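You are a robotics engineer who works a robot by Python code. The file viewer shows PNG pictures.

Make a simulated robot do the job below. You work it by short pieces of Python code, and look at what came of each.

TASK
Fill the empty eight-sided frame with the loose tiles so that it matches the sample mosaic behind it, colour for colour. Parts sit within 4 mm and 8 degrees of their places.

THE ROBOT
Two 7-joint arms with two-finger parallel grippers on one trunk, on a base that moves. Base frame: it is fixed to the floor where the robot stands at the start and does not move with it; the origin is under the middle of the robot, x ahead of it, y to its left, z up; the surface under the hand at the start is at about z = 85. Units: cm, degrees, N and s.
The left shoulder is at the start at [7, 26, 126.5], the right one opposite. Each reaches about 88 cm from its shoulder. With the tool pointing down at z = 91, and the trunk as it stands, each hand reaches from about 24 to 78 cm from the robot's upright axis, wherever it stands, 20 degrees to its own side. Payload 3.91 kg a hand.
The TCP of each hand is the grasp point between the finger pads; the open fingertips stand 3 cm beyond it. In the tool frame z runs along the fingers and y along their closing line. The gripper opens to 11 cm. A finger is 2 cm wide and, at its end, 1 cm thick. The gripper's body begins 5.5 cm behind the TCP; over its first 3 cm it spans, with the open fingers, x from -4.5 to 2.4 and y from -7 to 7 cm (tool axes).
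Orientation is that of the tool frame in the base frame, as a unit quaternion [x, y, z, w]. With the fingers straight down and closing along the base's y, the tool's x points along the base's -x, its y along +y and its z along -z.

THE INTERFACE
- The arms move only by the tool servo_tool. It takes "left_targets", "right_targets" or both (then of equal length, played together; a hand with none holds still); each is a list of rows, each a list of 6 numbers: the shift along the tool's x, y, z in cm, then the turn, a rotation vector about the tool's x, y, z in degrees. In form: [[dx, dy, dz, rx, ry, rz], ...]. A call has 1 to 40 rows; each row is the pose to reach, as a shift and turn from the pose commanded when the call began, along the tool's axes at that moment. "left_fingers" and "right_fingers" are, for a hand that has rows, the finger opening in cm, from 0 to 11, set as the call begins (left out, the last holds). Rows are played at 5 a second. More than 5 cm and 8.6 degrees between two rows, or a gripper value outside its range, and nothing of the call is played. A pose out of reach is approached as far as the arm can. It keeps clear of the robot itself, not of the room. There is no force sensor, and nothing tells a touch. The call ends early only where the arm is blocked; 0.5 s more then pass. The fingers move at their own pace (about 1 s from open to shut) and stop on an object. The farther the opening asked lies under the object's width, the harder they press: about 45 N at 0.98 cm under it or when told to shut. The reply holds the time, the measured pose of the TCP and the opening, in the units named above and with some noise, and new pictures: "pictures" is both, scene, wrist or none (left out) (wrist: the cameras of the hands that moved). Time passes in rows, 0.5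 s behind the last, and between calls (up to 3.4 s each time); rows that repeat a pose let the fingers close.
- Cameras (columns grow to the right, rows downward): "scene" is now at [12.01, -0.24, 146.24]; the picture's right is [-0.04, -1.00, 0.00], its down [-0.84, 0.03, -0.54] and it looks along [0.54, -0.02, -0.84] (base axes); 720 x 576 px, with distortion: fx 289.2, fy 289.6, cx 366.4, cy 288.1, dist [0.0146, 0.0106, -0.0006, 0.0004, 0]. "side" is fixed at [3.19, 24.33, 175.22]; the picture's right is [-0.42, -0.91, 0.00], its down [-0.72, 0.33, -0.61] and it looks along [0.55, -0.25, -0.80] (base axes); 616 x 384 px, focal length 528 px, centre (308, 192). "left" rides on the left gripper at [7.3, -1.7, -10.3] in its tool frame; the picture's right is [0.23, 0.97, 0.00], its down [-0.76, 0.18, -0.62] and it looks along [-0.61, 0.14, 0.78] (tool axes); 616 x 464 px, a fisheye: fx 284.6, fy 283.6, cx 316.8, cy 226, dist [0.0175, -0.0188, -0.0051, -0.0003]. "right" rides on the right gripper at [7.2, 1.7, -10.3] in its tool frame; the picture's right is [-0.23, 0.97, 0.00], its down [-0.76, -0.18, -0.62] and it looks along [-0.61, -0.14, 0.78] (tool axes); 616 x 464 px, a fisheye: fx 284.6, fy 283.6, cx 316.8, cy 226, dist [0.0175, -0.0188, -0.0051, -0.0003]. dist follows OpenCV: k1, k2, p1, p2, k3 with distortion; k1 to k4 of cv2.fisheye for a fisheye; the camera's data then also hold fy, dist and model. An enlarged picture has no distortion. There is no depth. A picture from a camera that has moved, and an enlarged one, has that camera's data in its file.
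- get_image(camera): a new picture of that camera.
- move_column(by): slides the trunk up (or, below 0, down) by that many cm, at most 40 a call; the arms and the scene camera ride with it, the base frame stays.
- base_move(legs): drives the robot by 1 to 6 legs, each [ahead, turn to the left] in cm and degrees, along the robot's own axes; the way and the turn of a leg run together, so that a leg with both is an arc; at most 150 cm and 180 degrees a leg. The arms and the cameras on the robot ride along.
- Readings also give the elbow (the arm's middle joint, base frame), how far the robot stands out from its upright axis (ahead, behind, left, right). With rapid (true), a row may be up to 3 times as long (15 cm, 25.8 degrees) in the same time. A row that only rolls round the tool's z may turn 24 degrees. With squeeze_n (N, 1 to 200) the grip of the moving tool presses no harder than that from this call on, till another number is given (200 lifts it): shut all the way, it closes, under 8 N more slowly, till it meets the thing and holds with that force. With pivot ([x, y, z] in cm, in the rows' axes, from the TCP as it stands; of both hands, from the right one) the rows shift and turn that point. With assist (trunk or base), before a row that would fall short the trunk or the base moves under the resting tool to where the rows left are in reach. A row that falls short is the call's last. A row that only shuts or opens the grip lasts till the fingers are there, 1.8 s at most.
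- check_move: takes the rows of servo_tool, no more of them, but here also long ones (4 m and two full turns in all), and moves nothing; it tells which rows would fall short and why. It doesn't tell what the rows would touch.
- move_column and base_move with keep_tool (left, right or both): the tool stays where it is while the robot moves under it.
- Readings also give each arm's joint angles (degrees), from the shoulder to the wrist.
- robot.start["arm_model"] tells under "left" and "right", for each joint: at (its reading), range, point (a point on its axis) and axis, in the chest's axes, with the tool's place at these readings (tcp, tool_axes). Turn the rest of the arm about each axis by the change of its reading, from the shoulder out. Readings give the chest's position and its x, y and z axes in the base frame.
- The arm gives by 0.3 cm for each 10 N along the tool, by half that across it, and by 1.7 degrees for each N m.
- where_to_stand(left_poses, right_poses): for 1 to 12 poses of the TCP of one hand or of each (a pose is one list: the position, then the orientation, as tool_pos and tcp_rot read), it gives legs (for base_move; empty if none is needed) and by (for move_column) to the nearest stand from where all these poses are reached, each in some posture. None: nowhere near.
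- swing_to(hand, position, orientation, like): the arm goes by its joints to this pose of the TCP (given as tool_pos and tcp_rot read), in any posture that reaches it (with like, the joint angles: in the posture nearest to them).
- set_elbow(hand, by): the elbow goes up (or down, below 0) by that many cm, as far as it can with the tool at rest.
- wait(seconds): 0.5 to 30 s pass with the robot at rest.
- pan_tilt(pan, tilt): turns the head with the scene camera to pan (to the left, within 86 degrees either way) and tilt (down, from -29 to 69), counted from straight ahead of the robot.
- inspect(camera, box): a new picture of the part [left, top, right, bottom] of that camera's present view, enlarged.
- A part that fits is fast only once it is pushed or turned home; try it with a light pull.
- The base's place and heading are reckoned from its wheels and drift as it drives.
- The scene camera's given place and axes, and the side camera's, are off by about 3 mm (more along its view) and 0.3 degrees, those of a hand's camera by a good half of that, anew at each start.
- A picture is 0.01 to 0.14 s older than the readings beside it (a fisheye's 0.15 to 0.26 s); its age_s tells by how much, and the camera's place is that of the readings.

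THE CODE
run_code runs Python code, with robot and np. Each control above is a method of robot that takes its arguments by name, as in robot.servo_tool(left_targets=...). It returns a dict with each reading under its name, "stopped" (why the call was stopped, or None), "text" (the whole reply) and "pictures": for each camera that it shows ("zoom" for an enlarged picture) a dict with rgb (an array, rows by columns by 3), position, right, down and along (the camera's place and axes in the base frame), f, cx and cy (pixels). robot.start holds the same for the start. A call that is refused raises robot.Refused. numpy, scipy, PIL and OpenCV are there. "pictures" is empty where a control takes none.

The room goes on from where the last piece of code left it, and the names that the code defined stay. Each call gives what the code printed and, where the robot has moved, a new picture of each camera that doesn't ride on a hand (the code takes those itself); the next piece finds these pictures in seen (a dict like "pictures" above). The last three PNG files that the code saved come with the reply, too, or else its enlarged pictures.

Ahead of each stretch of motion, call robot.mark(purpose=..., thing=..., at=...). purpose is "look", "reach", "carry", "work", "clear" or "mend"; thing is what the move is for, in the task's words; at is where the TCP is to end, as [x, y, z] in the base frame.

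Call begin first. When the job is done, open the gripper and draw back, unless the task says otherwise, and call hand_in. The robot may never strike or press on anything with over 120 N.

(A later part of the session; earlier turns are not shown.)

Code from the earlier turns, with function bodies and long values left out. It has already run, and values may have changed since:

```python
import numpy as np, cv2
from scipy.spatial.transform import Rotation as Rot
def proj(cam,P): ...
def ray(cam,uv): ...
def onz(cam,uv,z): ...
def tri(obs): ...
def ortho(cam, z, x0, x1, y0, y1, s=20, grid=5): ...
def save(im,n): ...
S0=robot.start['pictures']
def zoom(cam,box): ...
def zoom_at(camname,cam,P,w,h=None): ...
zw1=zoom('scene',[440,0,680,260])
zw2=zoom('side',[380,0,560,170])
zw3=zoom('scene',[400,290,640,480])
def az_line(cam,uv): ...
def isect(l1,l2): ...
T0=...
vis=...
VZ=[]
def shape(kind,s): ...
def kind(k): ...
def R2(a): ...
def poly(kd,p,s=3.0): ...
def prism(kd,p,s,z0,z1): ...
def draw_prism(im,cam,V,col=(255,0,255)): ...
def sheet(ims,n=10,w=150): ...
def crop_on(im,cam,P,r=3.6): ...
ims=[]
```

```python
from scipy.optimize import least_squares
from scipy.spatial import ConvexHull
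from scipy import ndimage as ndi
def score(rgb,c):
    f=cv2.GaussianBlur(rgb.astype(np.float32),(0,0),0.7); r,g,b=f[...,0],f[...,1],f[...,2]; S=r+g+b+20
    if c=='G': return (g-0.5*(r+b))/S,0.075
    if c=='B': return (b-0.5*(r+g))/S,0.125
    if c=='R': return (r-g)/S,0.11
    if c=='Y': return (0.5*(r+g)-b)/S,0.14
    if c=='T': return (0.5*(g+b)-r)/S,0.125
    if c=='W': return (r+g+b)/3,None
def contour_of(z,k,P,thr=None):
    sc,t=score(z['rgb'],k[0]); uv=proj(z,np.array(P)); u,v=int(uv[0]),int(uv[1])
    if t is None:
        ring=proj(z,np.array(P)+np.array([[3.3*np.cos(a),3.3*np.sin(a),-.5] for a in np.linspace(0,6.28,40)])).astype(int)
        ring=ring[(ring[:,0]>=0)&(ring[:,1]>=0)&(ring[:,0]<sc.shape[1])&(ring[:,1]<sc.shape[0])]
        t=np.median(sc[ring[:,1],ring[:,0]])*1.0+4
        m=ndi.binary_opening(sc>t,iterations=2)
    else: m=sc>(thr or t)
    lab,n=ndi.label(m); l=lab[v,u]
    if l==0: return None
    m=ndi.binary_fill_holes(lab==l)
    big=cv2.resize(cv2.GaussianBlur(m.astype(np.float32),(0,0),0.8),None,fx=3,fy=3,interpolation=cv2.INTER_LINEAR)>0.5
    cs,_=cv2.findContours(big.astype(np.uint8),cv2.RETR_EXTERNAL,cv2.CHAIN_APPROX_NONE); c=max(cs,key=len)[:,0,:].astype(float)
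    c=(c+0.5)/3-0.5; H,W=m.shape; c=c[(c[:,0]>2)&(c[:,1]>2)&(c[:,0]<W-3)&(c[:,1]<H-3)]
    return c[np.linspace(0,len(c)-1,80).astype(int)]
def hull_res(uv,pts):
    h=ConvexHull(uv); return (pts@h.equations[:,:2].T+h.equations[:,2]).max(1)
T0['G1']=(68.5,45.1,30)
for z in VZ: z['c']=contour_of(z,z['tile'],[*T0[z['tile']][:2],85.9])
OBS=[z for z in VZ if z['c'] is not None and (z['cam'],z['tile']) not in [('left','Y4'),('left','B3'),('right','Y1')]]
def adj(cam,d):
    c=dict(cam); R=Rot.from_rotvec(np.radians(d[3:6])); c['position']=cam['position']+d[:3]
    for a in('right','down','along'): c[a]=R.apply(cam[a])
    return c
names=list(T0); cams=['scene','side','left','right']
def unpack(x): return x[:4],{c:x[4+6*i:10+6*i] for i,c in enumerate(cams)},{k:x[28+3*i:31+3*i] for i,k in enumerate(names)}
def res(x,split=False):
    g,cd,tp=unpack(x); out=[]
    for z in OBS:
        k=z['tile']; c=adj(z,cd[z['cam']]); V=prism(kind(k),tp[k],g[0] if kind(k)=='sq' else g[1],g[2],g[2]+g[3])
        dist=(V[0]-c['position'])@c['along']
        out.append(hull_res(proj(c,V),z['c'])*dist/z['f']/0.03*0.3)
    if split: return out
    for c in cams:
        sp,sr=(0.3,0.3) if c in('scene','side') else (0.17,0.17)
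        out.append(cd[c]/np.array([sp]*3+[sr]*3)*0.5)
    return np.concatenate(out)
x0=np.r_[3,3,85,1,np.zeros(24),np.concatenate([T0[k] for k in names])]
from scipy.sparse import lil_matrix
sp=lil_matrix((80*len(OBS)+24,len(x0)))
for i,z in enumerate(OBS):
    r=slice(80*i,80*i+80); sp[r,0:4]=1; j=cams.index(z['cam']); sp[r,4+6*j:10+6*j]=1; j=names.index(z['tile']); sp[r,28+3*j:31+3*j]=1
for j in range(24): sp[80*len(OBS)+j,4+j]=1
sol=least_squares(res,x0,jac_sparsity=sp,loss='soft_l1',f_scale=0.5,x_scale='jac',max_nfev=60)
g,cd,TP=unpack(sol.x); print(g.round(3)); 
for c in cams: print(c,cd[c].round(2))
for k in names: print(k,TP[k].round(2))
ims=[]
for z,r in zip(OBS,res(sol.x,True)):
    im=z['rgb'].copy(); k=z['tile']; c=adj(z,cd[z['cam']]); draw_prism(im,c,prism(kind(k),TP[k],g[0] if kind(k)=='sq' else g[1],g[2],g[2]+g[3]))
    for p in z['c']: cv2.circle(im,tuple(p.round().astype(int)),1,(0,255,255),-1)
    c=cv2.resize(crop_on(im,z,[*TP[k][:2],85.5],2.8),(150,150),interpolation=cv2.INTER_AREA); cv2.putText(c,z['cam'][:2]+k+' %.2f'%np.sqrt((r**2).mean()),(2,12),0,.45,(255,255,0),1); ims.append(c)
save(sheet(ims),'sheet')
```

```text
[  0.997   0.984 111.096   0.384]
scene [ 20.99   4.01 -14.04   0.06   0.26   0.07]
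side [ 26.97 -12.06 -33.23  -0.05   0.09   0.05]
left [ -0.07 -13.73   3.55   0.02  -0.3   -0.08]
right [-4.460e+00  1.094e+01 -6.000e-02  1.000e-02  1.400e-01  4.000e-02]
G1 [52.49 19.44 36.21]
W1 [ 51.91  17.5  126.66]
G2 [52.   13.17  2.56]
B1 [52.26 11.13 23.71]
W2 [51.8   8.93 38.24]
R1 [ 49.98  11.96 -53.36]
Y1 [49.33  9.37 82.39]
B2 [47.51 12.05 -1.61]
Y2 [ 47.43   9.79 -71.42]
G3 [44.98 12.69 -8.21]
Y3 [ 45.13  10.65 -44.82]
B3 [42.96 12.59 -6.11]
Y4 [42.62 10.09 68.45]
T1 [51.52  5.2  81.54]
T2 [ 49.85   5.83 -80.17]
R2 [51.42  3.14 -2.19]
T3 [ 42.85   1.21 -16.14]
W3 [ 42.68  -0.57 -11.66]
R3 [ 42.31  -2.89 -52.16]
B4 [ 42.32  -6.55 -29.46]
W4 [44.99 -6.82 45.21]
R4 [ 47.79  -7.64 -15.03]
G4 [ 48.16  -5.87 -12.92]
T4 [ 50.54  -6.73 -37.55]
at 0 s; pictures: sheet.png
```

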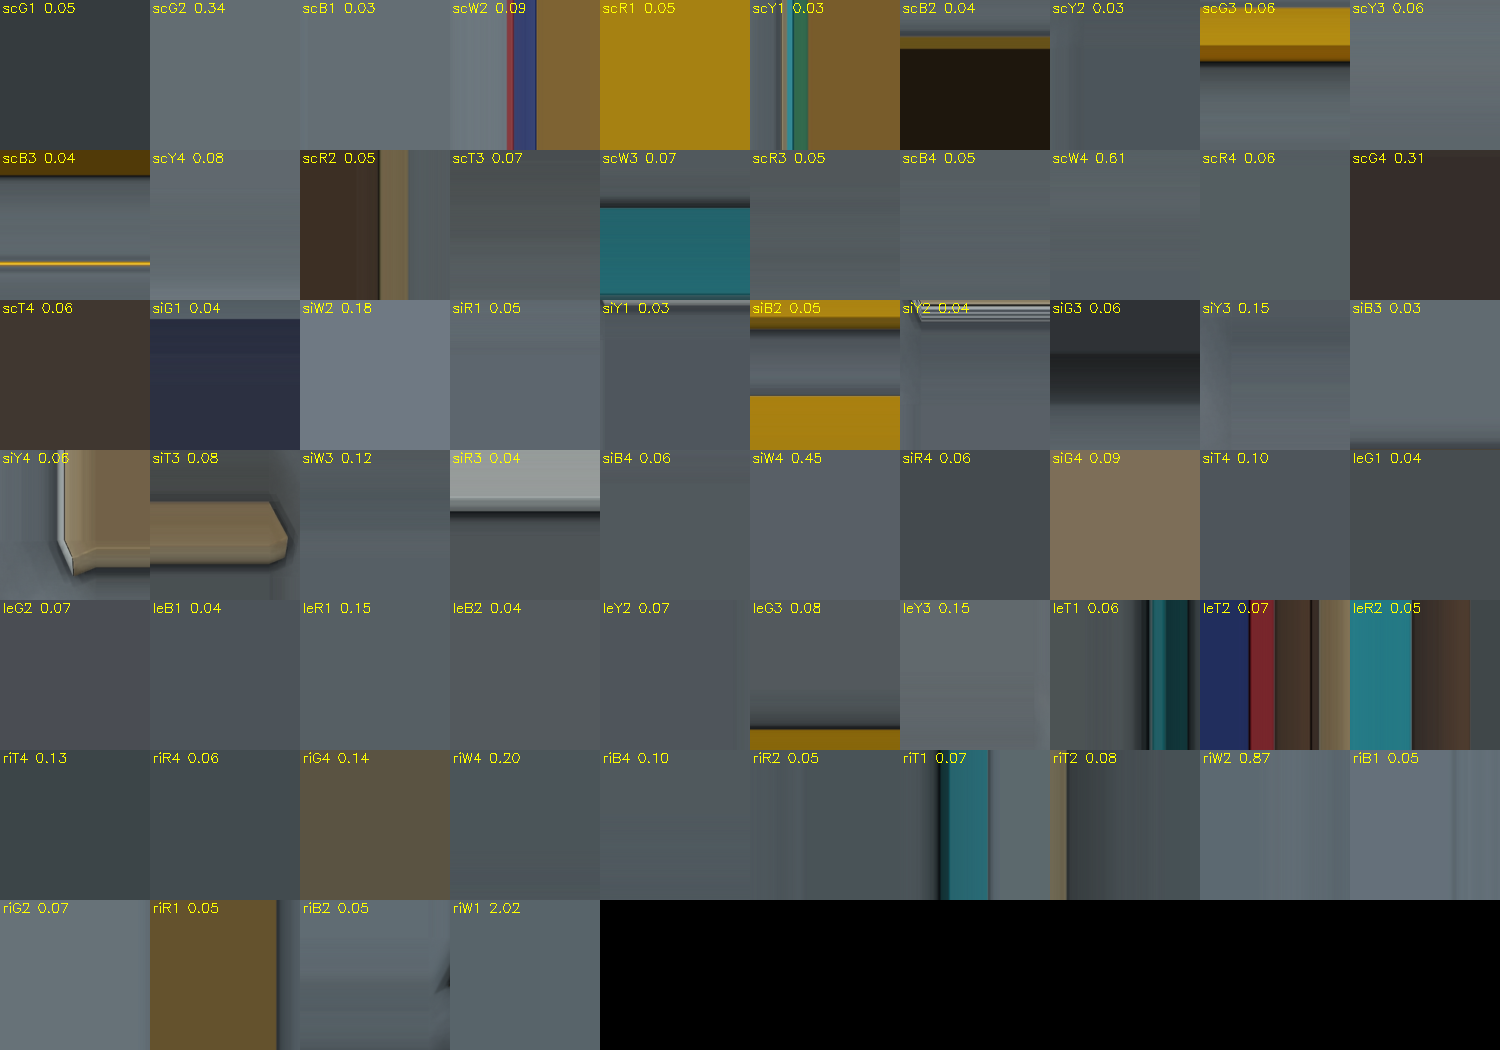

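```python
for z in OBS: z['w']=((np.array([*T0[z['tile']][:2],86])-z['position'])@z['along'])/z['f']
def rob(r,s): return np.sign(r)*s*np.sqrt(np.log1p((r/s)**2))
def res(x,split=False):
    g,cd,tp=unpack(x); out=[]
    for z in OBS:
        k=z['tile']; c=adj(z,cd[z['cam']]); V=prism(kind(k),tp[k],g[0] if kind(k)=='sq' else g[1],g[2],g[2]+g[3])
        r=hull_res(proj(c,V),z['c'])*z['w']
        out.append(r if split else rob(r,RS)/0.03*0.3)
    if split: return out
    for c in cams:
        sp_,sr=(0.3,0.3) if c in('scene','side') else (0.17,0.17)
        out.append(cd[c]/np.array([sp_]*3+[sr]*3))
    return np.concatenate(out)
x=x0
for RS in (0.3,0.04):
    sol=least_squares(res,x,jac_sparsity=sp,x_scale='jac',max_nfev=30); x=sol.x
g,cd,TP=unpack(sol.x); print(g.round(3)); 
for c in cams: print(c,cd[c].round(2))
for k in names: print(k,TP[k].round(2))
ims=[]
for z,r in zip(OBS,res(sol.x,True)):
    im=z['rgb'].copy(); k=z['tile']; c=adj(z,cd[z['cam']]); draw_prism(im,c,prism(kind(k),TP[k],g[0] if kind(k)=='sq' else g[1],g[2],g[2]+g[3]))
    for p in z['c']: cv2.circle(im,tuple(p.round().astype(int)),1,(0,255,255),-1)
    c=cv2.resize(crop_on(im,z,[*TP[k][:2],85.5],2.8),(150,150),interpolation=cv2.INTER_AREA); cv2.putText(c,z['cam'][:2]+k+' %.3f'%np.sqrt((r**2).mean()),(2,12),0,.45,(255,255,0),1); ims.append(c)
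save(sheet(ims),'sheet')
```

```text
[ 2.911  2.884 84.839  1.135]
scene [-0.24 -0.15  0.17  0.08  0.23  0.09]
side [ 0.24  0.01 -0.17  0.    0.06  0.08]
left [-0.01  0.07  0.06  0.09 -0.17 -0.06]
right [ 0.01 -0.03 -0.06 -0.02  0.11  0.01]
G1 [68.69 45.39 36.19]
W1 [ 66.89  39.71 124.48]
G2 [67.27 27.07  1.92]
B1 [68.02 21.13 23.7 ]
W2 [66.65 14.68 38.07]
R1 [ 61.36  23.53 -53.52]
Y1 [59.48 15.97 82.35]
B2 [54.16 23.79 -1.62]
Y2 [ 53.9   17.2  -71.37]
G3 [46.75 25.65 -8.18]
Y3 [ 47.18  19.69 -45.24]
B3 [40.87 25.38 -6.07]
Y4 [39.86 18.09 68.62]
T1 [65.85  3.81 81.5 ]
T2 [ 60.96   5.65 -80.2 ]
R2 [65.56 -2.19 -2.21]
T3 [ 40.55  -7.85 -16.17]
W3 [ 40.04 -13.02 -11.69]
R3 [ 38.96 -19.81 -52.16]
B4 [ 38.99 -30.48 -29.43]
W4 [ 46.71 -31.28  44.43]
R4 [ 54.96 -33.67 -15.05]
G4 [ 56.03 -28.49 -12.75]
T4 [ 62.98 -31.02 -37.6 ]
at 0 s; pictures: sheet.png
```

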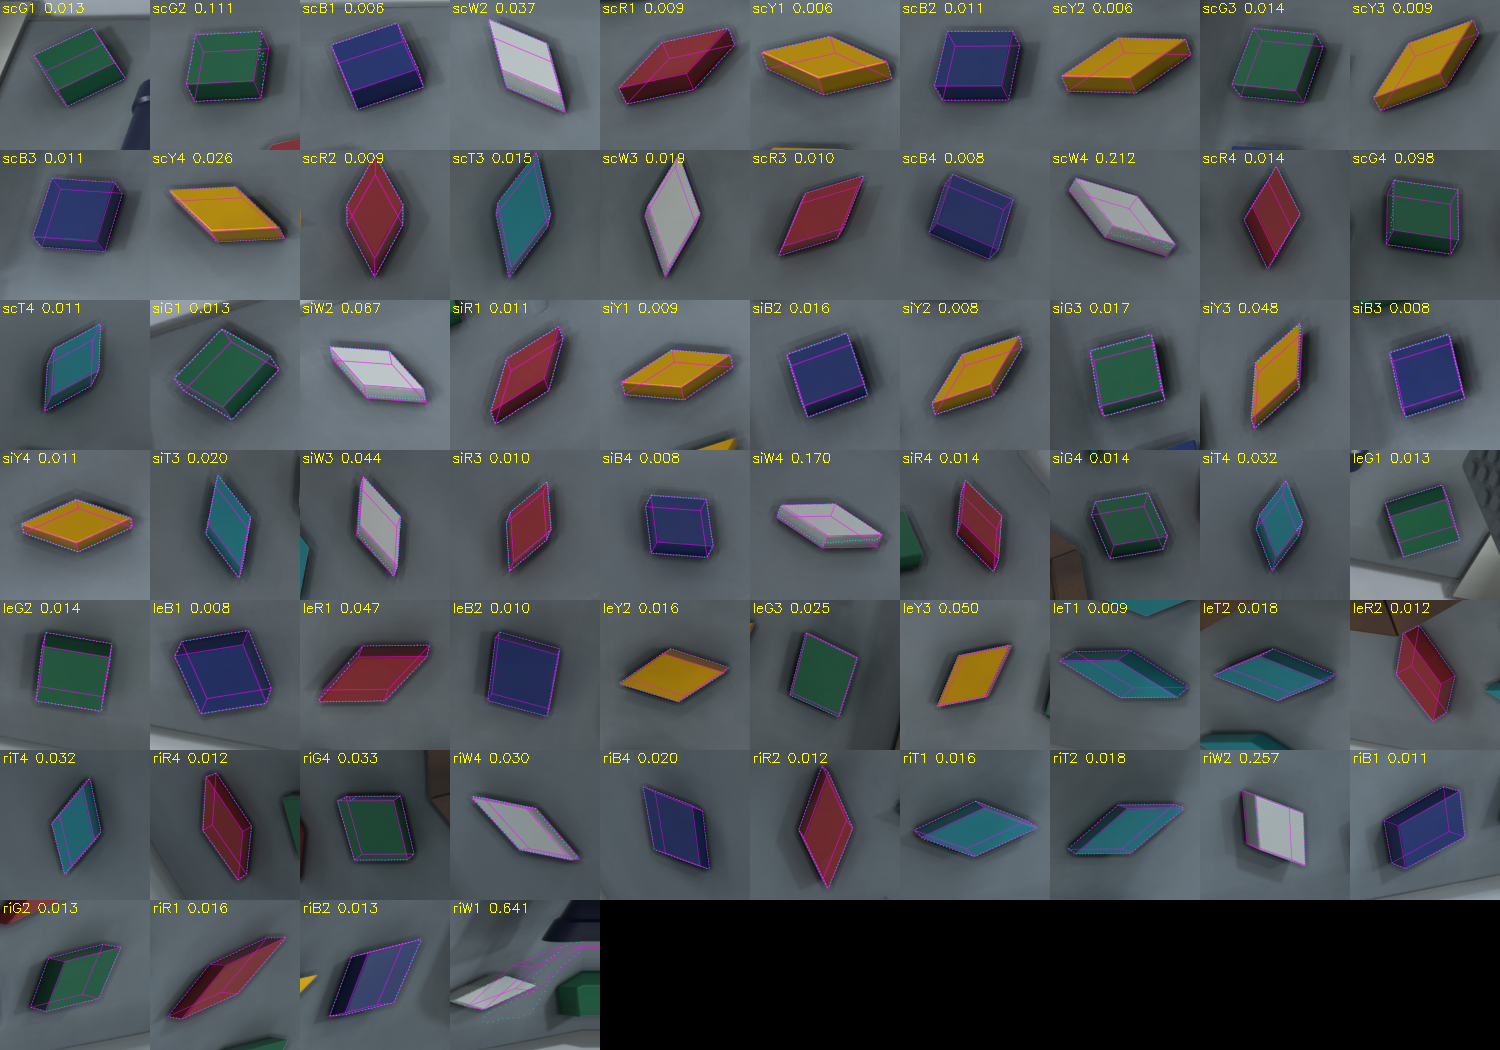

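```python
CD=cd
def zc_(cn,box): 
    z=zoom(cn,box); z=adj(z,CD[cn]); z['cam']=cn; return z
def zbox(cn,cam,P,r):
    pts=proj(cam,np.array(P)+np.array([[r*np.cos(a),r*np.sin(a),0] for a in np.linspace(0,6.28,16)])); lo=pts.min(0);hi=pts.max(0); H,W=cam['rgb'].shape[:2]
    return [max(lo[0],0),max(lo[1],0),min(hi[0],W),min(hi[1],H)]
FZ=[zc_(cn,zbox(cn,S0[cn],[55.5,-15.2,86],10.5)) for cn in('scene','side','right')]
```

```text
at 0 s; pictures: 085_zoom.png, 086_zoom.png, 087_zoom.png
```

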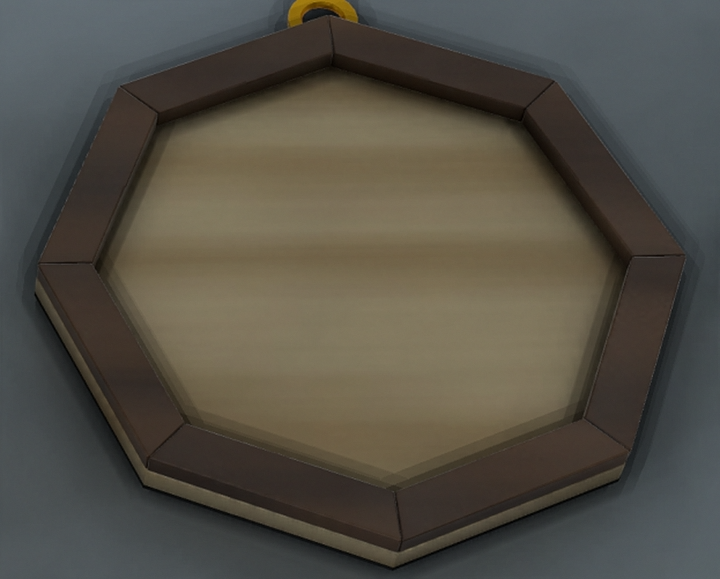

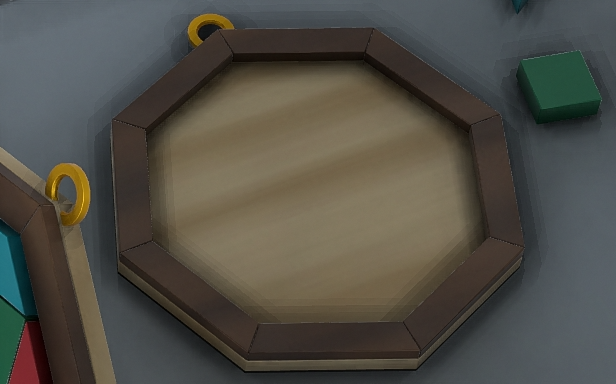

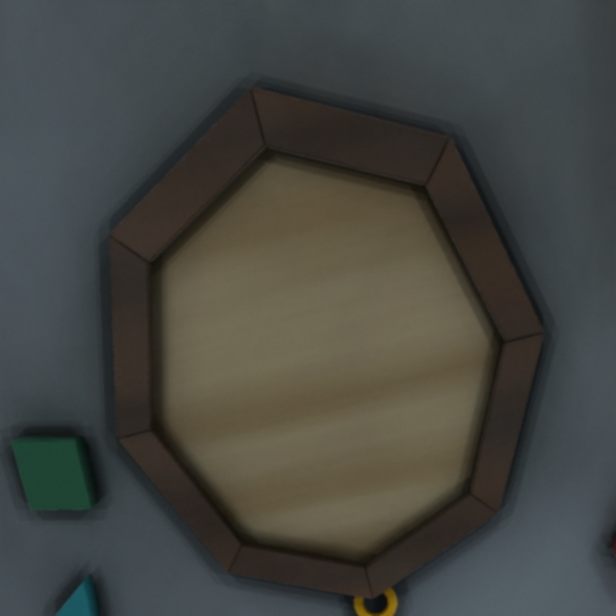

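```python
ot=[[(331,15),(121,85),(39,263),(147,462),(401,543),(628,450),(685,256),(554,80)],[(222,29),(112,121),(118,253),(247,350),(420,347),(523,247),(500,114),(373,28)],[(371,597),(499,512),(543,332),(452,138),(252,89),(111,236),(119,438),(230,572)]]
it=[[(332,51),(158,114),(95,262),(186,423),(396,491),(585,418),(631,257),(526,108)],[(233,53),(145,128),(153,240),(259,323),(405,321),(491,237),(471,124),(366,52)],[(367,565),(472,493),(503,342),(427,185),(266,147),(151,263),(152,431),(241,543)]]
def octv(c,R,z): a=np.radians(c[2]+45*np.arange(8)); return np.c_[c[0]+R*np.cos(a),c[1]+R*np.sin(a),np.full(8,z)]
def rf(x):
    o=[]
    for z,a,b in zip(FZ,ot,it):
        o+= [(proj(z,octv(x,x[3],x[5]))-a).ravel(),(proj(z,octv(x,x[4],x[5]))-b).ravel()]
    o.append((proj(FZ[0],octv(x,x[4],x[6]))[[0,7]]-[(333,66),(522,121)]).ravel())
    o.append((proj(FZ[0],octv(x,x[3],x[6]))[[4,5]]-[(399,553),(625,465)]).ravel())
    o.append((proj(FZ[0],octv(x,x[3],x[7]))[[3,4,5]]-[(144,486),(394,568),(617,479)]).ravel())
    return np.concatenate(o)
s=least_squares(rf,[55.5,-15,0,9.5,7.9,86.5,85.7,85]); print(s.x.round(3), np.sqrt((s.fun**2).mean())); FR=s.x
ims=[]
for z in FZ[:2]:
    im=cv2.resize(z['rgb'],None,fx=2,fy=2,interpolation=cv2.INTER_CUBIC)
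    for R,h in [(FR[3],FR[5]),(FR[4],FR[5]),(FR[4],FR[6]),(FR[3],FR[6]),(FR[3],FR[7])]:
        for p in proj(z,octv(FR,R,h)): cv2.circle(im,tuple((p*2+.5).round().astype(int)),2,(0,255,0),-1)
    ims.append(im)
save(ims[0],'f0')
print('nominal R',3/np.sin(np.pi/8))
```

```text
[ 55.407 -15.241  -1.089   9.481   7.909  86.359  85.741  84.842] 1.484355378415592
nominal R 7.839377789258259
at 0 s; pictures: f0.png
```

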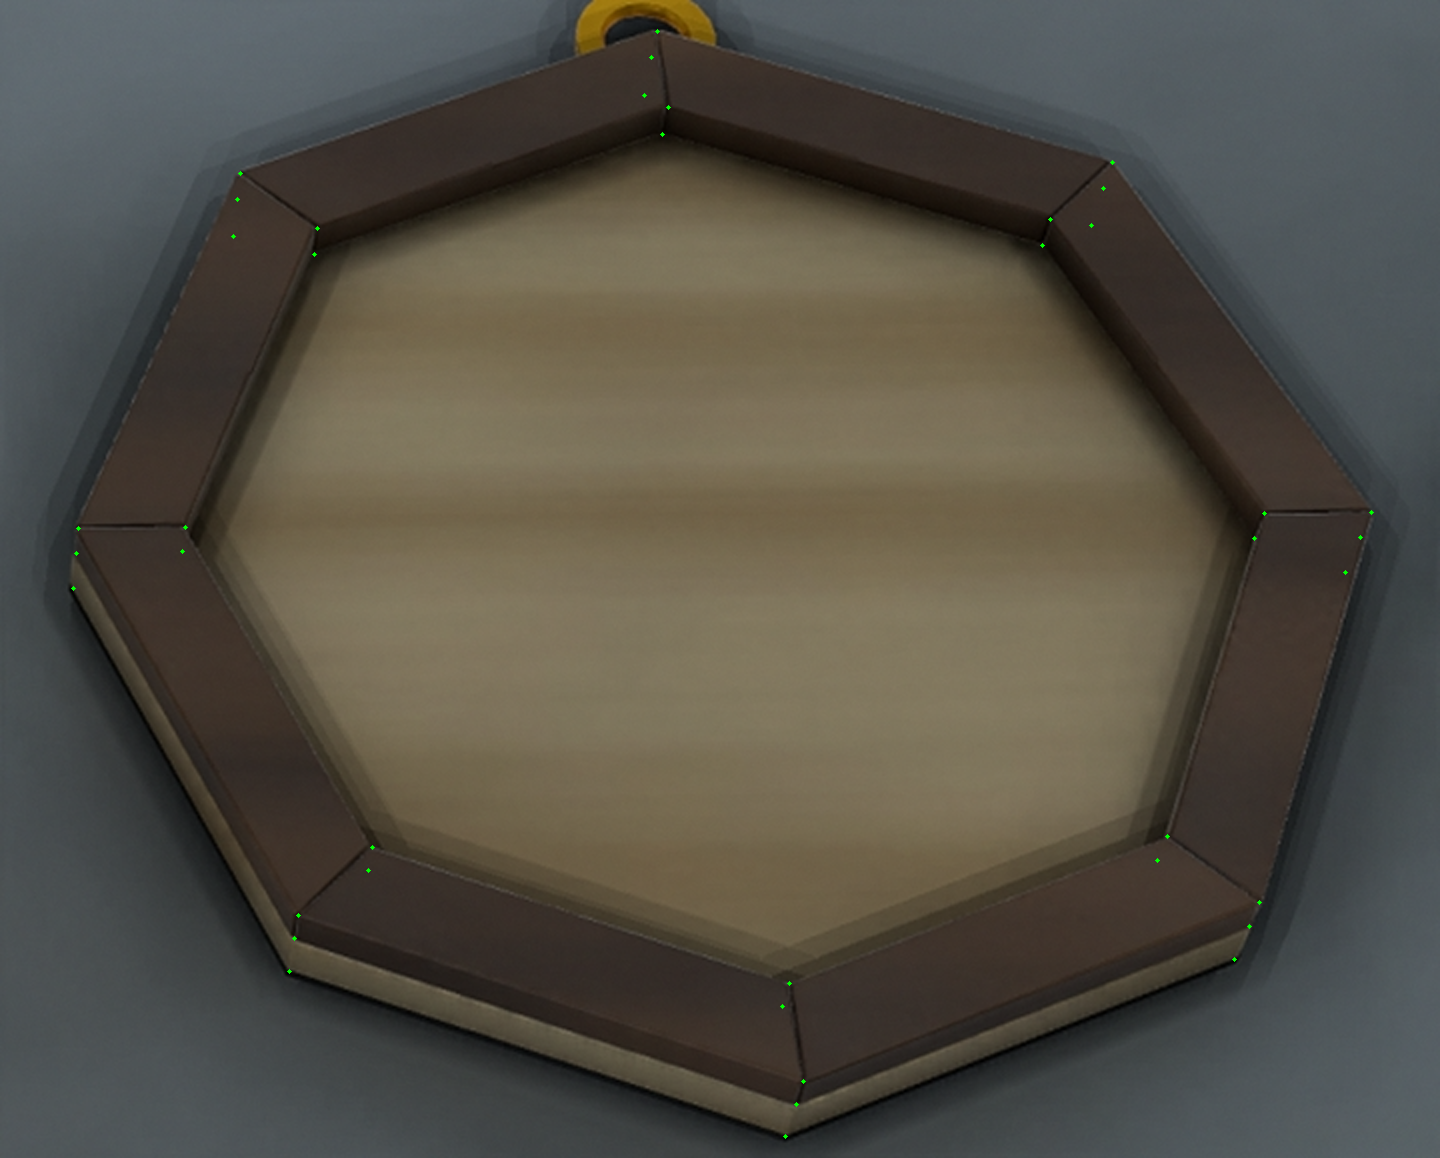

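```python
print(proj(S0['right'],np.array([[72,-41,z] for z in (85,90,95,100,110,120,130)])).round())
print(proj(S0['left'],np.array([[72,-41,z] for z in (85,90,95,100,110,120,130)])).round())
def stretch(im,lo=1,hi=99):
    g=cv2.GaussianBlur(im.astype(np.float32).mean(2),(0,0),1.0); a,b=np.percentile(g,[lo,hi]); return np.clip((g-a)/(b-a)*255,0,255).astype(np.uint8)
w1=zc_('right',[130,150,230,290]); w2=zc_('right',[60,330,160,463]); w3=zc_('scene',[480,130,570,250])
save(w1['rgb'],'w1'); save(w2['rgb'],'w2'); save(stretch(w3['rgb']),'w3')
```

```text
[[183. 208.]
 [172. 224.]
 [161. 244.]
 [149. 267.]
 [122. 322.]
 [ 96. 391.]
 [ 81. 461.]]
[[  4. 173.]
 [ -7. 185.]
 [-18. 198.]
 [-29. 212.]
 [-46. 242.]
 [-54. 274.]
 [-50. 305.]]
at 0 s; pictures: w1.png, w2.png, w3.png
```

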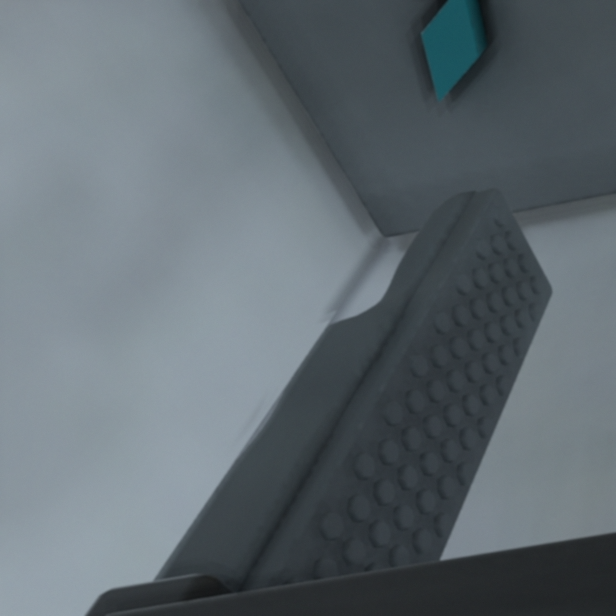

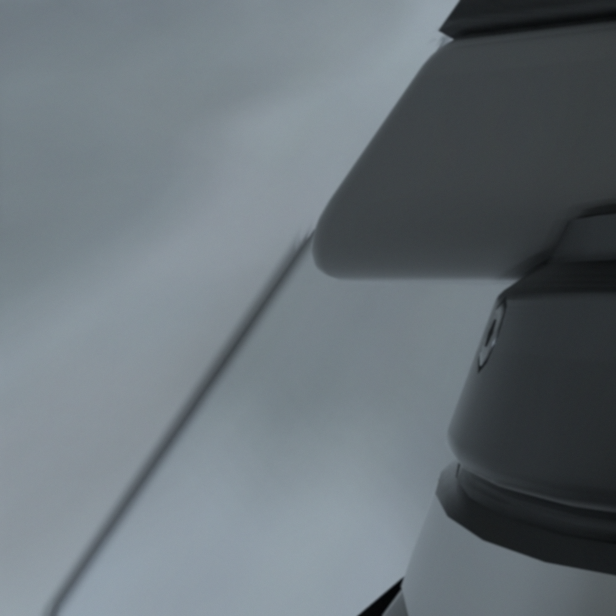

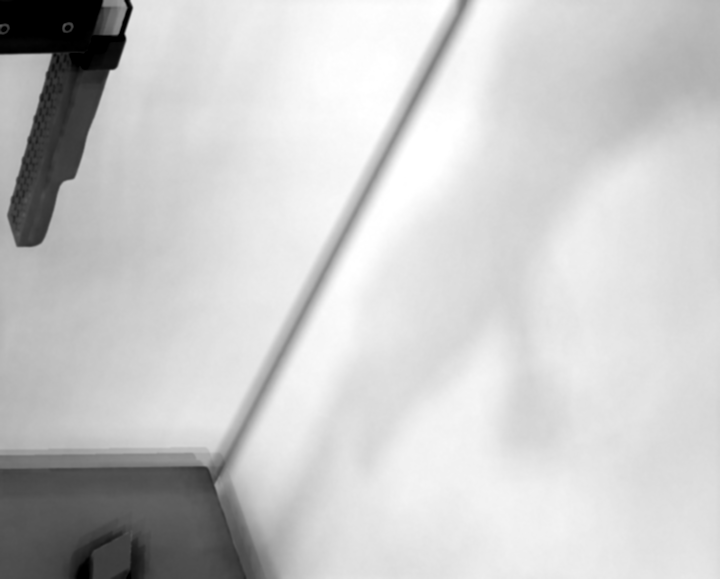

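```python
for a in [(228,465),(464,5),(345,235)]:
    for cam,b in [(w2,(300,247)),(w2,(185,418)),(w2,(62,600)),(w1,(360,275))]:
        print(isect(az_line(w3,a),az_line(cam,b)).round(1),end=' ')
    print()
print('table corner',tri([(w3,(209,467)),(w1,(384,236))]), onz(w3,np.array([209,467.]),84.84),onz(w1,np.array([384,236.]),84.84))
print('back edge',onz(w3,np.array([5,469.]),84.84),onz(w1,np.array([610,194.]),84.84))
zb1=zc_('scene',[160,215,330,260]); zb2=zc_('left',[310,140,470,290]); zb3=zc_('side',[20,200,180,330])
```

```text
[ 73.  -41.6] [ 73.1 -41.7] [ 73.2 -41.7] [ 73.  -41.6] 
[ 72.6 -41.1] [ 72.8 -41.2] [ 72.8 -41.2] [ 72.6 -41.1] 
[ 72.7 -41.2] [ 72.8 -41.3] [ 72.9 -41.3] [ 72.7 -41.2] 
table corner (array([ 71.13875761, -39.20434052,  84.55192525]), [1.0212740876206112, 1.3245153717682767]) [ 70.9047848  -39.09242608  84.84      ] [ 70.96780751 -38.92944475  84.84      ]
back edge [ 71.16653312 -26.85379489  84.84      ] [ 71.24097478 -28.02692298  84.84      ]
at 0 s; pictures: 091_zoom.png, 092_zoom.png, 093_zoom.png
```

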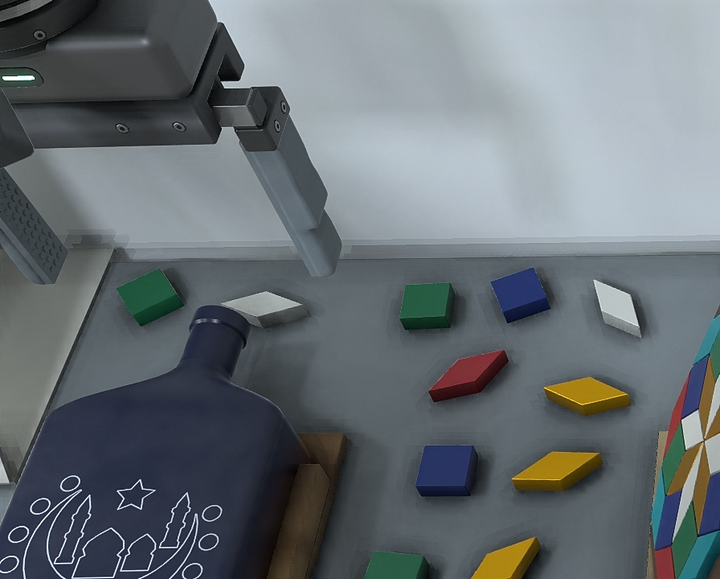

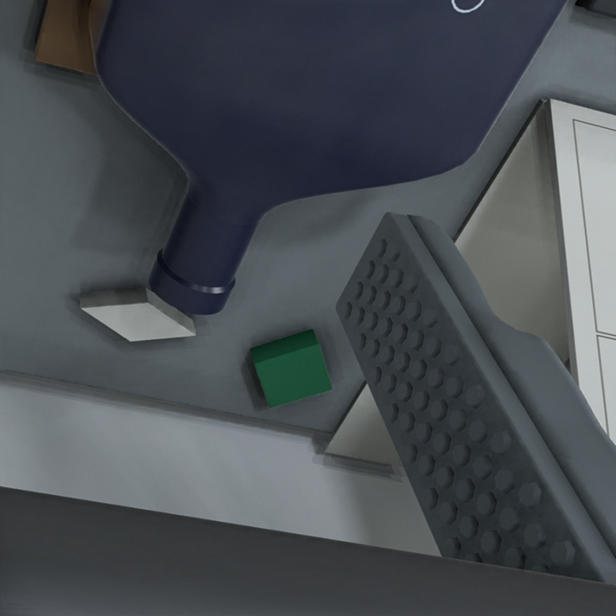

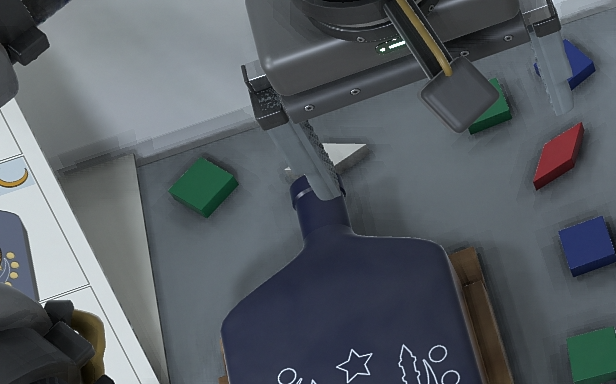

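```python
ZT=84.84
print('back edge',onz(zb1,np.array([[125,262],[400,258],[700,254.]]),ZT).round(2),onz(zb2,np.array([[5,372],[320,434.]]),ZT).round(2),onz(zb3,np.array([[140,165.],[600,17]]),ZT).round(2))
print('card base',onz(zb1,np.array([[113,250],[10,480.]]),ZT+.2).round(2),onz(zb2,np.array([[325,455],[545,100.]]),ZT+.2).round(2),onz(zb3,np.array([[134,155],[163,380.]]),ZT+.2).round(2))
print('neck top',tri([(zb1,(221,310)),(zb2,(192,290)),(zb3,(312,182))]))
print('W1',[onz(zb1,np.array(p,float),ZT+1.18).round(2) for p in [(266,291),(307,305),(259,316),(222,302)]],[onz(zb2,np.array(p,float),ZT+1.18).round(2) for p in [(130,341),(82,308),(146,302),(196,334)]])
SC={c:adj(S0[c],CD[c]) for c in cams}
zs1=zc_('scene',[290,215,390,340]); zs2=zc_('side',[255,190,345,305]); zs3=zc_('scene',[380,40,490,190]); zs4=zc_('side',[320,0,440,135]); zs5=zc_('side',[60,60,210,260])
# sample outer front vertices
sv=[((405,152),(385,80)),((371,73),(297,9)),((378,322),(413,211)),((298,457),(378,342)),((248,463),(289,370))]
for a,b in sv: print('sample',tri([(zs1,a),(zs2,b)]))
print('ring',tri([(zs1,(421,148)),(zs2,(392,61))]))
print('centre',tri([(zs1,(297,268)),(zs2,(283,190))]))
print('base',[onz(zs1,np.array(p,float),86.3).round(1) for p in [(226,508),(472,503),(468,254),(248,258)]])
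```

```text
back edge [[72.45 48.39 84.84]
 [72.18 29.87 84.84]
 [71.84  9.58 84.84]] [[72.34 32.73 84.84]
 [72.69 48.76 84.84]] [[72.59 49.11 84.84]
 [71.55 17.55 84.84]]
card base [[73.4  49.37 85.04]
 [54.63 49.91 85.04]] [[73.82 49.48 85.04]
 [54.43 49.71 85.04]] [[73.39 49.31 85.04]
 [56.37 49.92 85.04]]
neck top (array([63.69637538, 38.16211507, 88.95710453]), [6.5295217487080075, 8.600824245340556, 2.146202377058696])
W1 [array([68.37, 37.51, 86.02]), array([67.06, 34.58, 86.02]), array([66.23, 37.46, 86.02]), array([67.51, 40.14, 86.02])] [array([68.39, 37.51, 86.02]), array([67.14, 34.98, 86.02]), array([66.21, 37.55, 86.02]), array([67.36, 40.22, 86.02])]
sample (array([ 47.14354308,   1.68675489, 104.81038613]), [6.889118218384431, 5.646397953240324])
sample (array([ 54.49683613,   3.21591393, 102.07691111]), [0.08933953975259384, 0.06015291697075532])
sample (array([ 41.4732152 ,   2.84401709, 101.42935358]), [0.6594720780523188, 0.4994737471006784])
sample (array([37.74116062,  6.38310371, 97.20255662]), [0.048289335566626776, 0.09686047209737374])
sample (array([41.28669795,  9.69043251, 90.12855653]), [0.987678093454915, 0.9578410760117636])
ring (array([ 47.97953202,   0.93493007, 104.43115499]), [0.11224991579301061, 0.07447990005218273])
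centre (array([48.0498636 ,  6.95343301, 96.23900371]), [0.23639033512245375, 0.2540976971484749])
base [array([40.8, 11.3, 86.3]), array([40.6, -0.8, 86.3]), array([55.9, -1. , 86.3]), array([56. , 11.2, 86.3])]
at 0 s; pictures: 096_zoom.png, 097_zoom.png, 098_zoom.png
```

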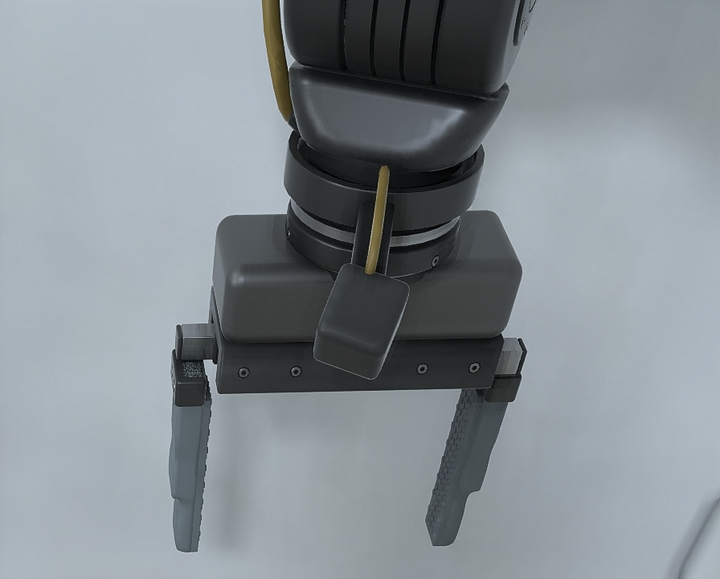

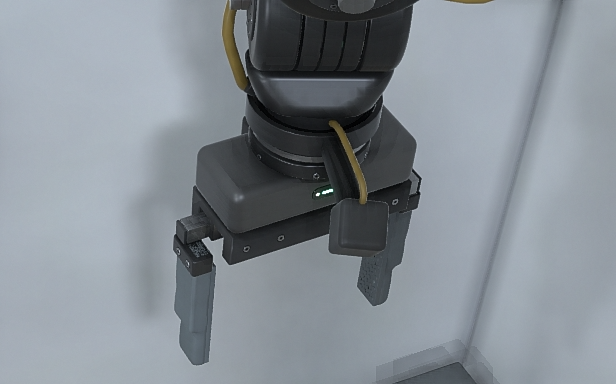

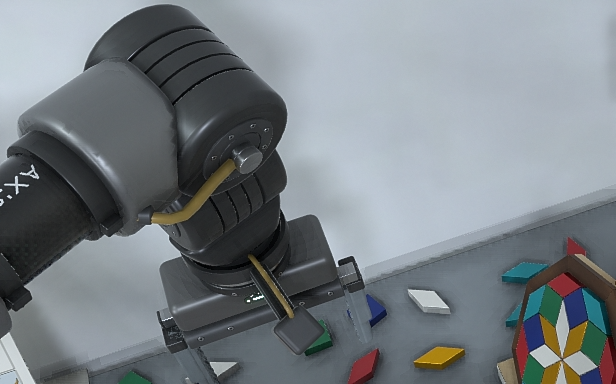

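```python
AM=robot.start['arm_model']
def fk(h,q,chest=np.array([-0.1,0,126.51]),full=False):
    m=AM[h]; R=np.eye(3); t=np.zeros(3); pts=[];axs=[]
    for i in range(7):
        p=np.array(m['point'][i]); a=np.array(m['axis'][i]); a=a/np.linalg.norm(a)
        pts.append(R@p+t+chest); axs.append(R@a)
        th=np.radians(q[i]-m['at'][i]); K=np.array([[0,-a[2],a[1]],[a[2],0,-a[0]],[-a[1],a[0],0]]); Ri=np.eye(3)+np.sin(th)*K+(1-np.cos(th))*K@K
        t=t+R@(p-Ri@p); R=R@Ri
    P=R@np.array(m['tcp'])+t+chest; Rt=R@np.array(m['tool_axes']).T
    return (P,Rt,np.array(pts),np.array(axs)) if full else (P,Rt)
def Rtool(yaw,tilt=0):
    # yaw 0: camera toward the robot (tool x = -X), closing along Y ; tilt>0 leans the body toward tool +x
    return Rot.from_euler('z',yaw,degrees=True)*Rot.from_quat([0,1,0,0])*Rot.from_euler('y',-tilt,degrees=True)
ST=dict(robot.start)
def rel(h,P,R,base=None):
    p0,R0=base if base else (np.array(ST[h+'_tool_pos']),Rot.from_quat(ST[h+'_tcp_rot']))
    return list(R0.inv().apply(np.array(P)-p0))+list(np.degrees((R0.inv()*R).as_rotvec()))
for h,P,y in [('right',[55,-15,89],0),('right',[55,-33.6,88.5],0),('right',[65.8,3.8,88.5],0),('left',[55,-15,89],0),('left',[68.7,45.4,88.5],36)]:
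    r=robot.check_move(**{h+'_targets':[rel(h,P,Rtool(y))]}); print(h,P,{k:v for k,v in r.items() if k!='pictures'})
print(Rtool(0,20).apply([0,0,1]))
```

```text
right [55, -15, 89] {'stopped': None, 'text': 'every row is in reach', 'every row is in reach': ''}
right [55, -33.6, 88.5] {'stopped': None, 'text': 'every row is in reach', 'every row is in reach': ''}
right [65.8, 3.8, 88.5] {'stopped': None, 'text': 'right hand would fall short: row 1 (row 1: joint 2, 3 at its end (1 is at the shoulder); short by 4.1 cm and 0.0 degrees; another posture of the arm reaches the last pose; with assist the robot looks for a place from which the rows are in reach)', 'right hand would fall short': 'row 1 (row 1: joint 2, 3 at its end (1 is at the shoulder); short by 4.1 cm and 0.0 degrees; another posture of the arm reaches the last pose; with assist the robot looks for a place from which the rows are in reach)'}
left [55, -15, 89] {'stopped': None, 'text': 'left hand would fall short: row 1 (row 1: the arm would meet the other arm; short by 14.4 cm and 0.0 degrees; no clear posture reaches the last pose from here; it does with the tool turned by [-30.0, 0.0, 0.0] degrees about the base axes; with assist the robot looks for a place from which the rows are in reach)', 'left hand would fall short': 'row 1 (row 1: the arm would meet the other arm; short by 14.4 cm and 0.0 degrees; no clear posture reaches the last pose from here; it does with the tool turned by [-30.0, 0.0, 0.0] degrees about the base axes; with assist the robot looks for a place from which the rows are in reach)'}
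left [68.7, 45.4, 88.5] {'stopped': None, 'text': 'left hand would fall short: row 1 (row 1: joint 3 at its end (1 is at the shoulder); short by 1.3 cm and 1.0 degrees; another posture of the arm reaches the last pose; with assist the robot looks for a place from which the rows are in reach)', 'left hand would fall short': 'row 1 (row 1: joint 3 at its end (1 is at the shoulder); short by 1.3 cm and 1.0 degrees; another posture of the arm reaches the last pose; with assist the robot looks for a place from which the rows are in reach)'}
[ 0.34202014  0.         -0.93969262]
at 0 s; pictures: scene, side
```

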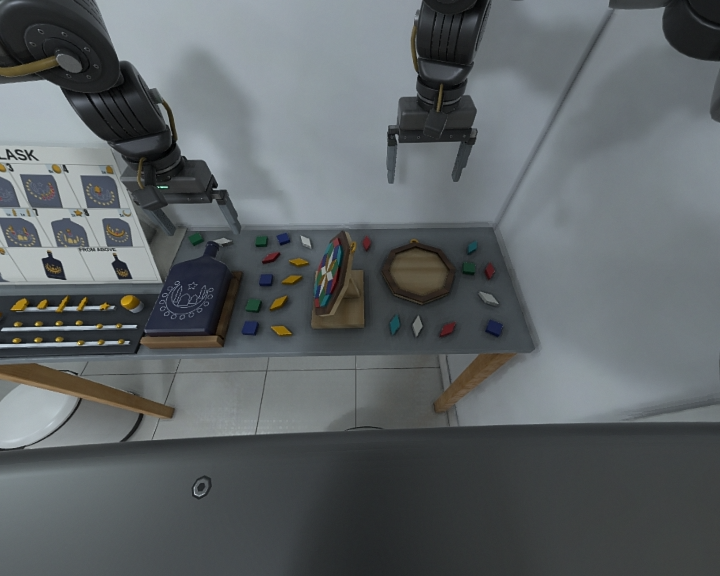

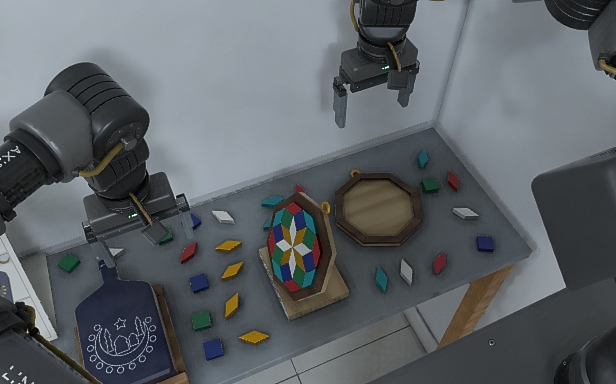

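```python
LIM={h:np.array(AM[h]['range']) for h in('left','right')}
def jac(h,q,chest):
    P,Rt,pts,axs=fk(h,q,chest,True); J=np.zeros((6,7))
    J[:3]=np.cross(axs,P-pts).T; J[3:]=axs.T*20
    return P,Rt,J,pts
def ik(h,P,R,q0,chest,fix=None,it=60,margin=0):
    q=np.array(q0,float); Rm=R.as_matrix(); lo=LIM[h][:,0]+margin; hi=LIM[h][:,1]-margin
    for _ in range(it):
        p,Rt,J,pts=jac(h,q,chest); e=np.r_[P-p,Rot.from_matrix(Rm@Rt.T).as_rotvec()*20]
        if np.linalg.norm(e)<0.01: break
        free=np.ones(7,bool)
        if fix is not None: free[fix]=False
        for _2 in range(3):
            Jf=J*free; dq=Jf.T@np.linalg.solve(Jf@Jf.T+1.0*np.eye(6),e)
            bad=((q<=lo+1e-6)&(dq<0))|((q>=hi-1e-6)&(dq>0))
            if not bad.any(): break
            free&=~bad
        dq=np.degrees(dq); m=np.abs(dq).max(); dq*=min(1,15/max(m,1e-9)); q=np.clip(q+dq,lo,hi)
    return q,np.linalg.norm(e),pts
def family(h,P,R,chest):
    out=[]
    for j3 in range(-145,30,10):
        best=None
        for q0 in ([100,30,j3,70,-60,30,100],[50,40,j3,70,-40,60,0],[60,20,j3,50,0,80,-90]):
            q,e,pts=ik(h,np.array(P,float),R,q0,chest,fix=2)
            if e<0.05: best=(q,pts);break
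        if best: out.append(best)
    return out
np.set_printoptions(suppress=True,linewidth=200)
C0=np.array([-0.1,0,126.51])
for h,P in [('right',[55,-15,88.5]),('right',[55,-33.6,88.5]),('right',[39,-30.5,88.5]),('left',[55,-15,88.5]),('left',[68.7,45.4,88.5])]:
    print(h,P)
    for q,pts in family(h,P,Rtool(0),C0): print('  ',q.round(0),'elbow',pts[3].round(0),'j5',pts[4].round(0))
```

```text
right [55, -15, 88.5]
   [  99.   10. -135.   88.  -47.   10.  169.] elbow [ 44. -30. 130.] j5 [ 54. -15. 115.]
   [  94.   13. -125.   86.  -56.    7.  164.] elbow [ 44. -32. 128.] j5 [ 54. -15. 115.]
   [  90.   15. -115.   84.  -65.    2.  159.] elbow [ 44. -33. 125.] j5 [ 55. -15. 115.]
   [  85.   17. -105.   82.  -73.   -3.  156.] elbow [ 44. -34. 122.] j5 [ 55. -15. 115.]
   [ 80.  18. -95.  80. -80.  -8. 152.] elbow [ 43. -35. 120.] j5 [ 56. -16. 115.]
right [55, -33.6, 88.5]
   [ 103.   29. -145.   90.  -41.   11.  150.] elbow [ 40. -43. 132.] j5 [ 54. -33. 115.]
   [  99.   33. -135.   89.  -50.    8.  146.] elbow [ 40. -45. 129.] j5 [ 54. -33. 115.]
   [  95.   36. -125.   88.  -58.    5.  142.] elbow [ 39. -46. 127.] j5 [ 54. -33. 115.]
   [  90.   38. -115.   86.  -65.    1.  139.] elbow [ 38. -47. 125.] j5 [ 55. -33. 115.]
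   [  85.   39. -105.   85.  -71.   -2.  136.] elbow [ 38. -48. 123.] j5 [ 55. -34. 115.]
   [ 79.  40. -95.  83. -77.  -7. 133.] elbow [ 37. -48. 121.] j5 [ 56. -34. 115.]
   [ 74.  40. -85.  82. -83. -11. 131.] elbow [ 37. -48. 118.] j5 [ 56. -35. 115.]
right [39, -30.5, 88.5]
   [ 104.   36. -145.  125.  -44.  -14.  167.] elbow [ 38. -47. 132.] j5 [ 41. -31. 115.]
   [  99.   41. -135.  125.  -53.  -15.  166.] elbow [ 37. -49. 129.] j5 [ 41. -31. 115.]
   [  94.   44. -125.  124.  -61.  -15.  165.] elbow [ 36. -51. 127.] j5 [ 41. -31. 115.]
   [  88.   47. -115.  124.  -68.  -16.  165.] elbow [ 35. -52. 124.] j5 [ 41. -31. 115.]
   [  81.   48. -105.  124.  -75.  -17.  164.] elbow [ 34. -52. 122.] j5 [ 41. -31. 115.]
   [ 75.  49. -95. 124. -82. -18. 164.] elbow [ 33. -53. 119.] j5 [ 41. -31. 115.]
left [55, -15, 88.5]
left [68.7, 45.4, 88.5]
   [ 72.  21.  -5.   2. -37. -72.  17.] elbow [ 42.  39. 119.] j5 [ 62.  48. 110.]
   [ 64.  20.   5.  19. -37. -83.  16.] elbow [ 40.  39. 114.] j5 [ 61.  48. 108.]
at 0 s; pictures: none, as the robot has not moved
```

```python
rng=np.random.default_rng(0)
def family(h,P,R,chest,j3s=range(-145,100,10)):
    out=[]
    for j3 in j3s:
        for q0 in ([100,30,j3,70,-60,10,150],[40,20,j3,70,-40,-90,0],[40,20,j3,70,40,-90,0],[40,20,j3,70,-40,-90,120],[40,20,j3,70,-40,90,-100],[100,30,j3,70,60,10,-100]):
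            q,e,pts=ik(h,np.array(P,float),R,q0,chest,fix=2,it=40)
            if e<0.05: out.append((q,pts));break
    return out
for C in (C0,C0+[0,0,12]):
  for h,P in [('right',[55,-15,88.5]),('right',[55,-33.6,88.5]),('right',[39,-30.5,88.5])]:
    print(h,P,C)
    for q,pts in family(h,P,Rtool(0),C,range(-55,100,10)): print('  ',q.round(0),'elbow',pts[3].round(0),'j5',pts[4].round(0))
```

```text
right [55, -15, 88.5] [ -0.1    0.   126.51]
right [55, -33.6, 88.5] [ -0.1    0.   126.51]
   [  80.  -22.   95.   83.   80.   -8. -150.] elbow [ 42. -15. 120.] j5 [ 56. -33. 115.]
right [39, -30.5, 88.5] [ -0.1    0.   126.51]
right [55, -15, 88.5] [ -0.1    0.   138.51]
   [  27.   -5.  -25.   70.   47. -100.  -22.] elbow [ 27. -22. 106.] j5 [ 48. -12. 106.]
   [  24.   -5.  -15.   75.   10. -100.    6.] elbow [ 25. -22. 105.] j5 [ 47. -16. 106.]
   [  24.   -6.   -5.   75.  -22. -100.   29.] elbow [ 25. -22. 106.] j5 [ 48. -19. 106.]
   [ 35.  -6.   5.  57. -84. -97.  83.] elbow [ 31. -23. 109.] j5 [ 54. -23. 106.]
right [55, -33.6, 88.5] [ -0.1    0.   138.51]
   [ 50.  31. -55.  60. -82. -34. 106.] elbow [ 34. -43. 118.] j5 [ 56. -38. 114.]
   [  25.    6.   -5.   73.   42. -101.  -39.] elbow [ 26. -30. 106.] j5 [ 49. -29. 106.]
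   [  23.    4.    5.   77.   10. -100.  -16.] elbow [ 24. -29. 105.] j5 [ 48. -31. 106.]
   [  24.    2.   15.   76.  -21. -101.    6.] elbow [ 25. -28. 105.] j5 [ 47. -34. 106.]
   [  28.    2.   25.   69.  -58. -102.   34.] elbow [ 27. -29. 107.] j5 [ 49. -38. 106.]
   [  55.  -17.   65.   60.   82.  -35. -123.] elbow [ 38. -18. 118.] j5 [ 57. -30. 114.]
   [  58.  -18.   75.   62.   79.  -28. -127.] elbow [ 39. -17. 120.] j5 [ 57. -31. 114.]
   [  63.  -18.   85.   64.   74.  -21. -131.] elbow [ 40. -17. 122.] j5 [ 57. -31. 115.]
   [  67.  -18.   95.   66.   69.  -15. -136.] elbow [ 41. -17. 124.] j5 [ 56. -32. 115.]
right [39, -30.5, 88.5] [ -0.1    0.   138.51]
   [   4.   19.  -25.  107.   58. -113.  -31.] elbow [ 12. -37. 103.] j5 [ 33. -27. 105.]
   [   1.   14.  -15.  109.   42. -111.  -25.] elbow [ 10. -34. 102.] j5 [ 32. -27. 105.]
   [  -1.    8.   -5.  110.   24. -109.  -18.] elbow [  9. -31. 101.] j5 [ 32. -28. 105.]
   [  -2.    2.    5.  110.    5. -109.  -10.] elbow [  9. -27. 101.] j5 [ 32. -29. 105.]
   [  -1.   -4.   15.  110.  -13. -109.   -3.] elbow [ 10. -24. 101.] j5 [ 32. -30. 105.]
   [   2.  -10.   25.  109.  -31. -110.    5.] elbow [ 11. -21. 101.] j5 [ 32. -31. 105.]
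   [   6.  -15.   35.  108.  -48. -111.   11.] elbow [ 13. -18. 102.] j5 [ 32. -32. 105.]
   [  11.  -19.   45.  107.  -63. -114.   17.] elbow [ 16. -16. 103.] j5 [ 32. -33. 104.]
at 0 s; pictures: none, as the robot has not moved
```

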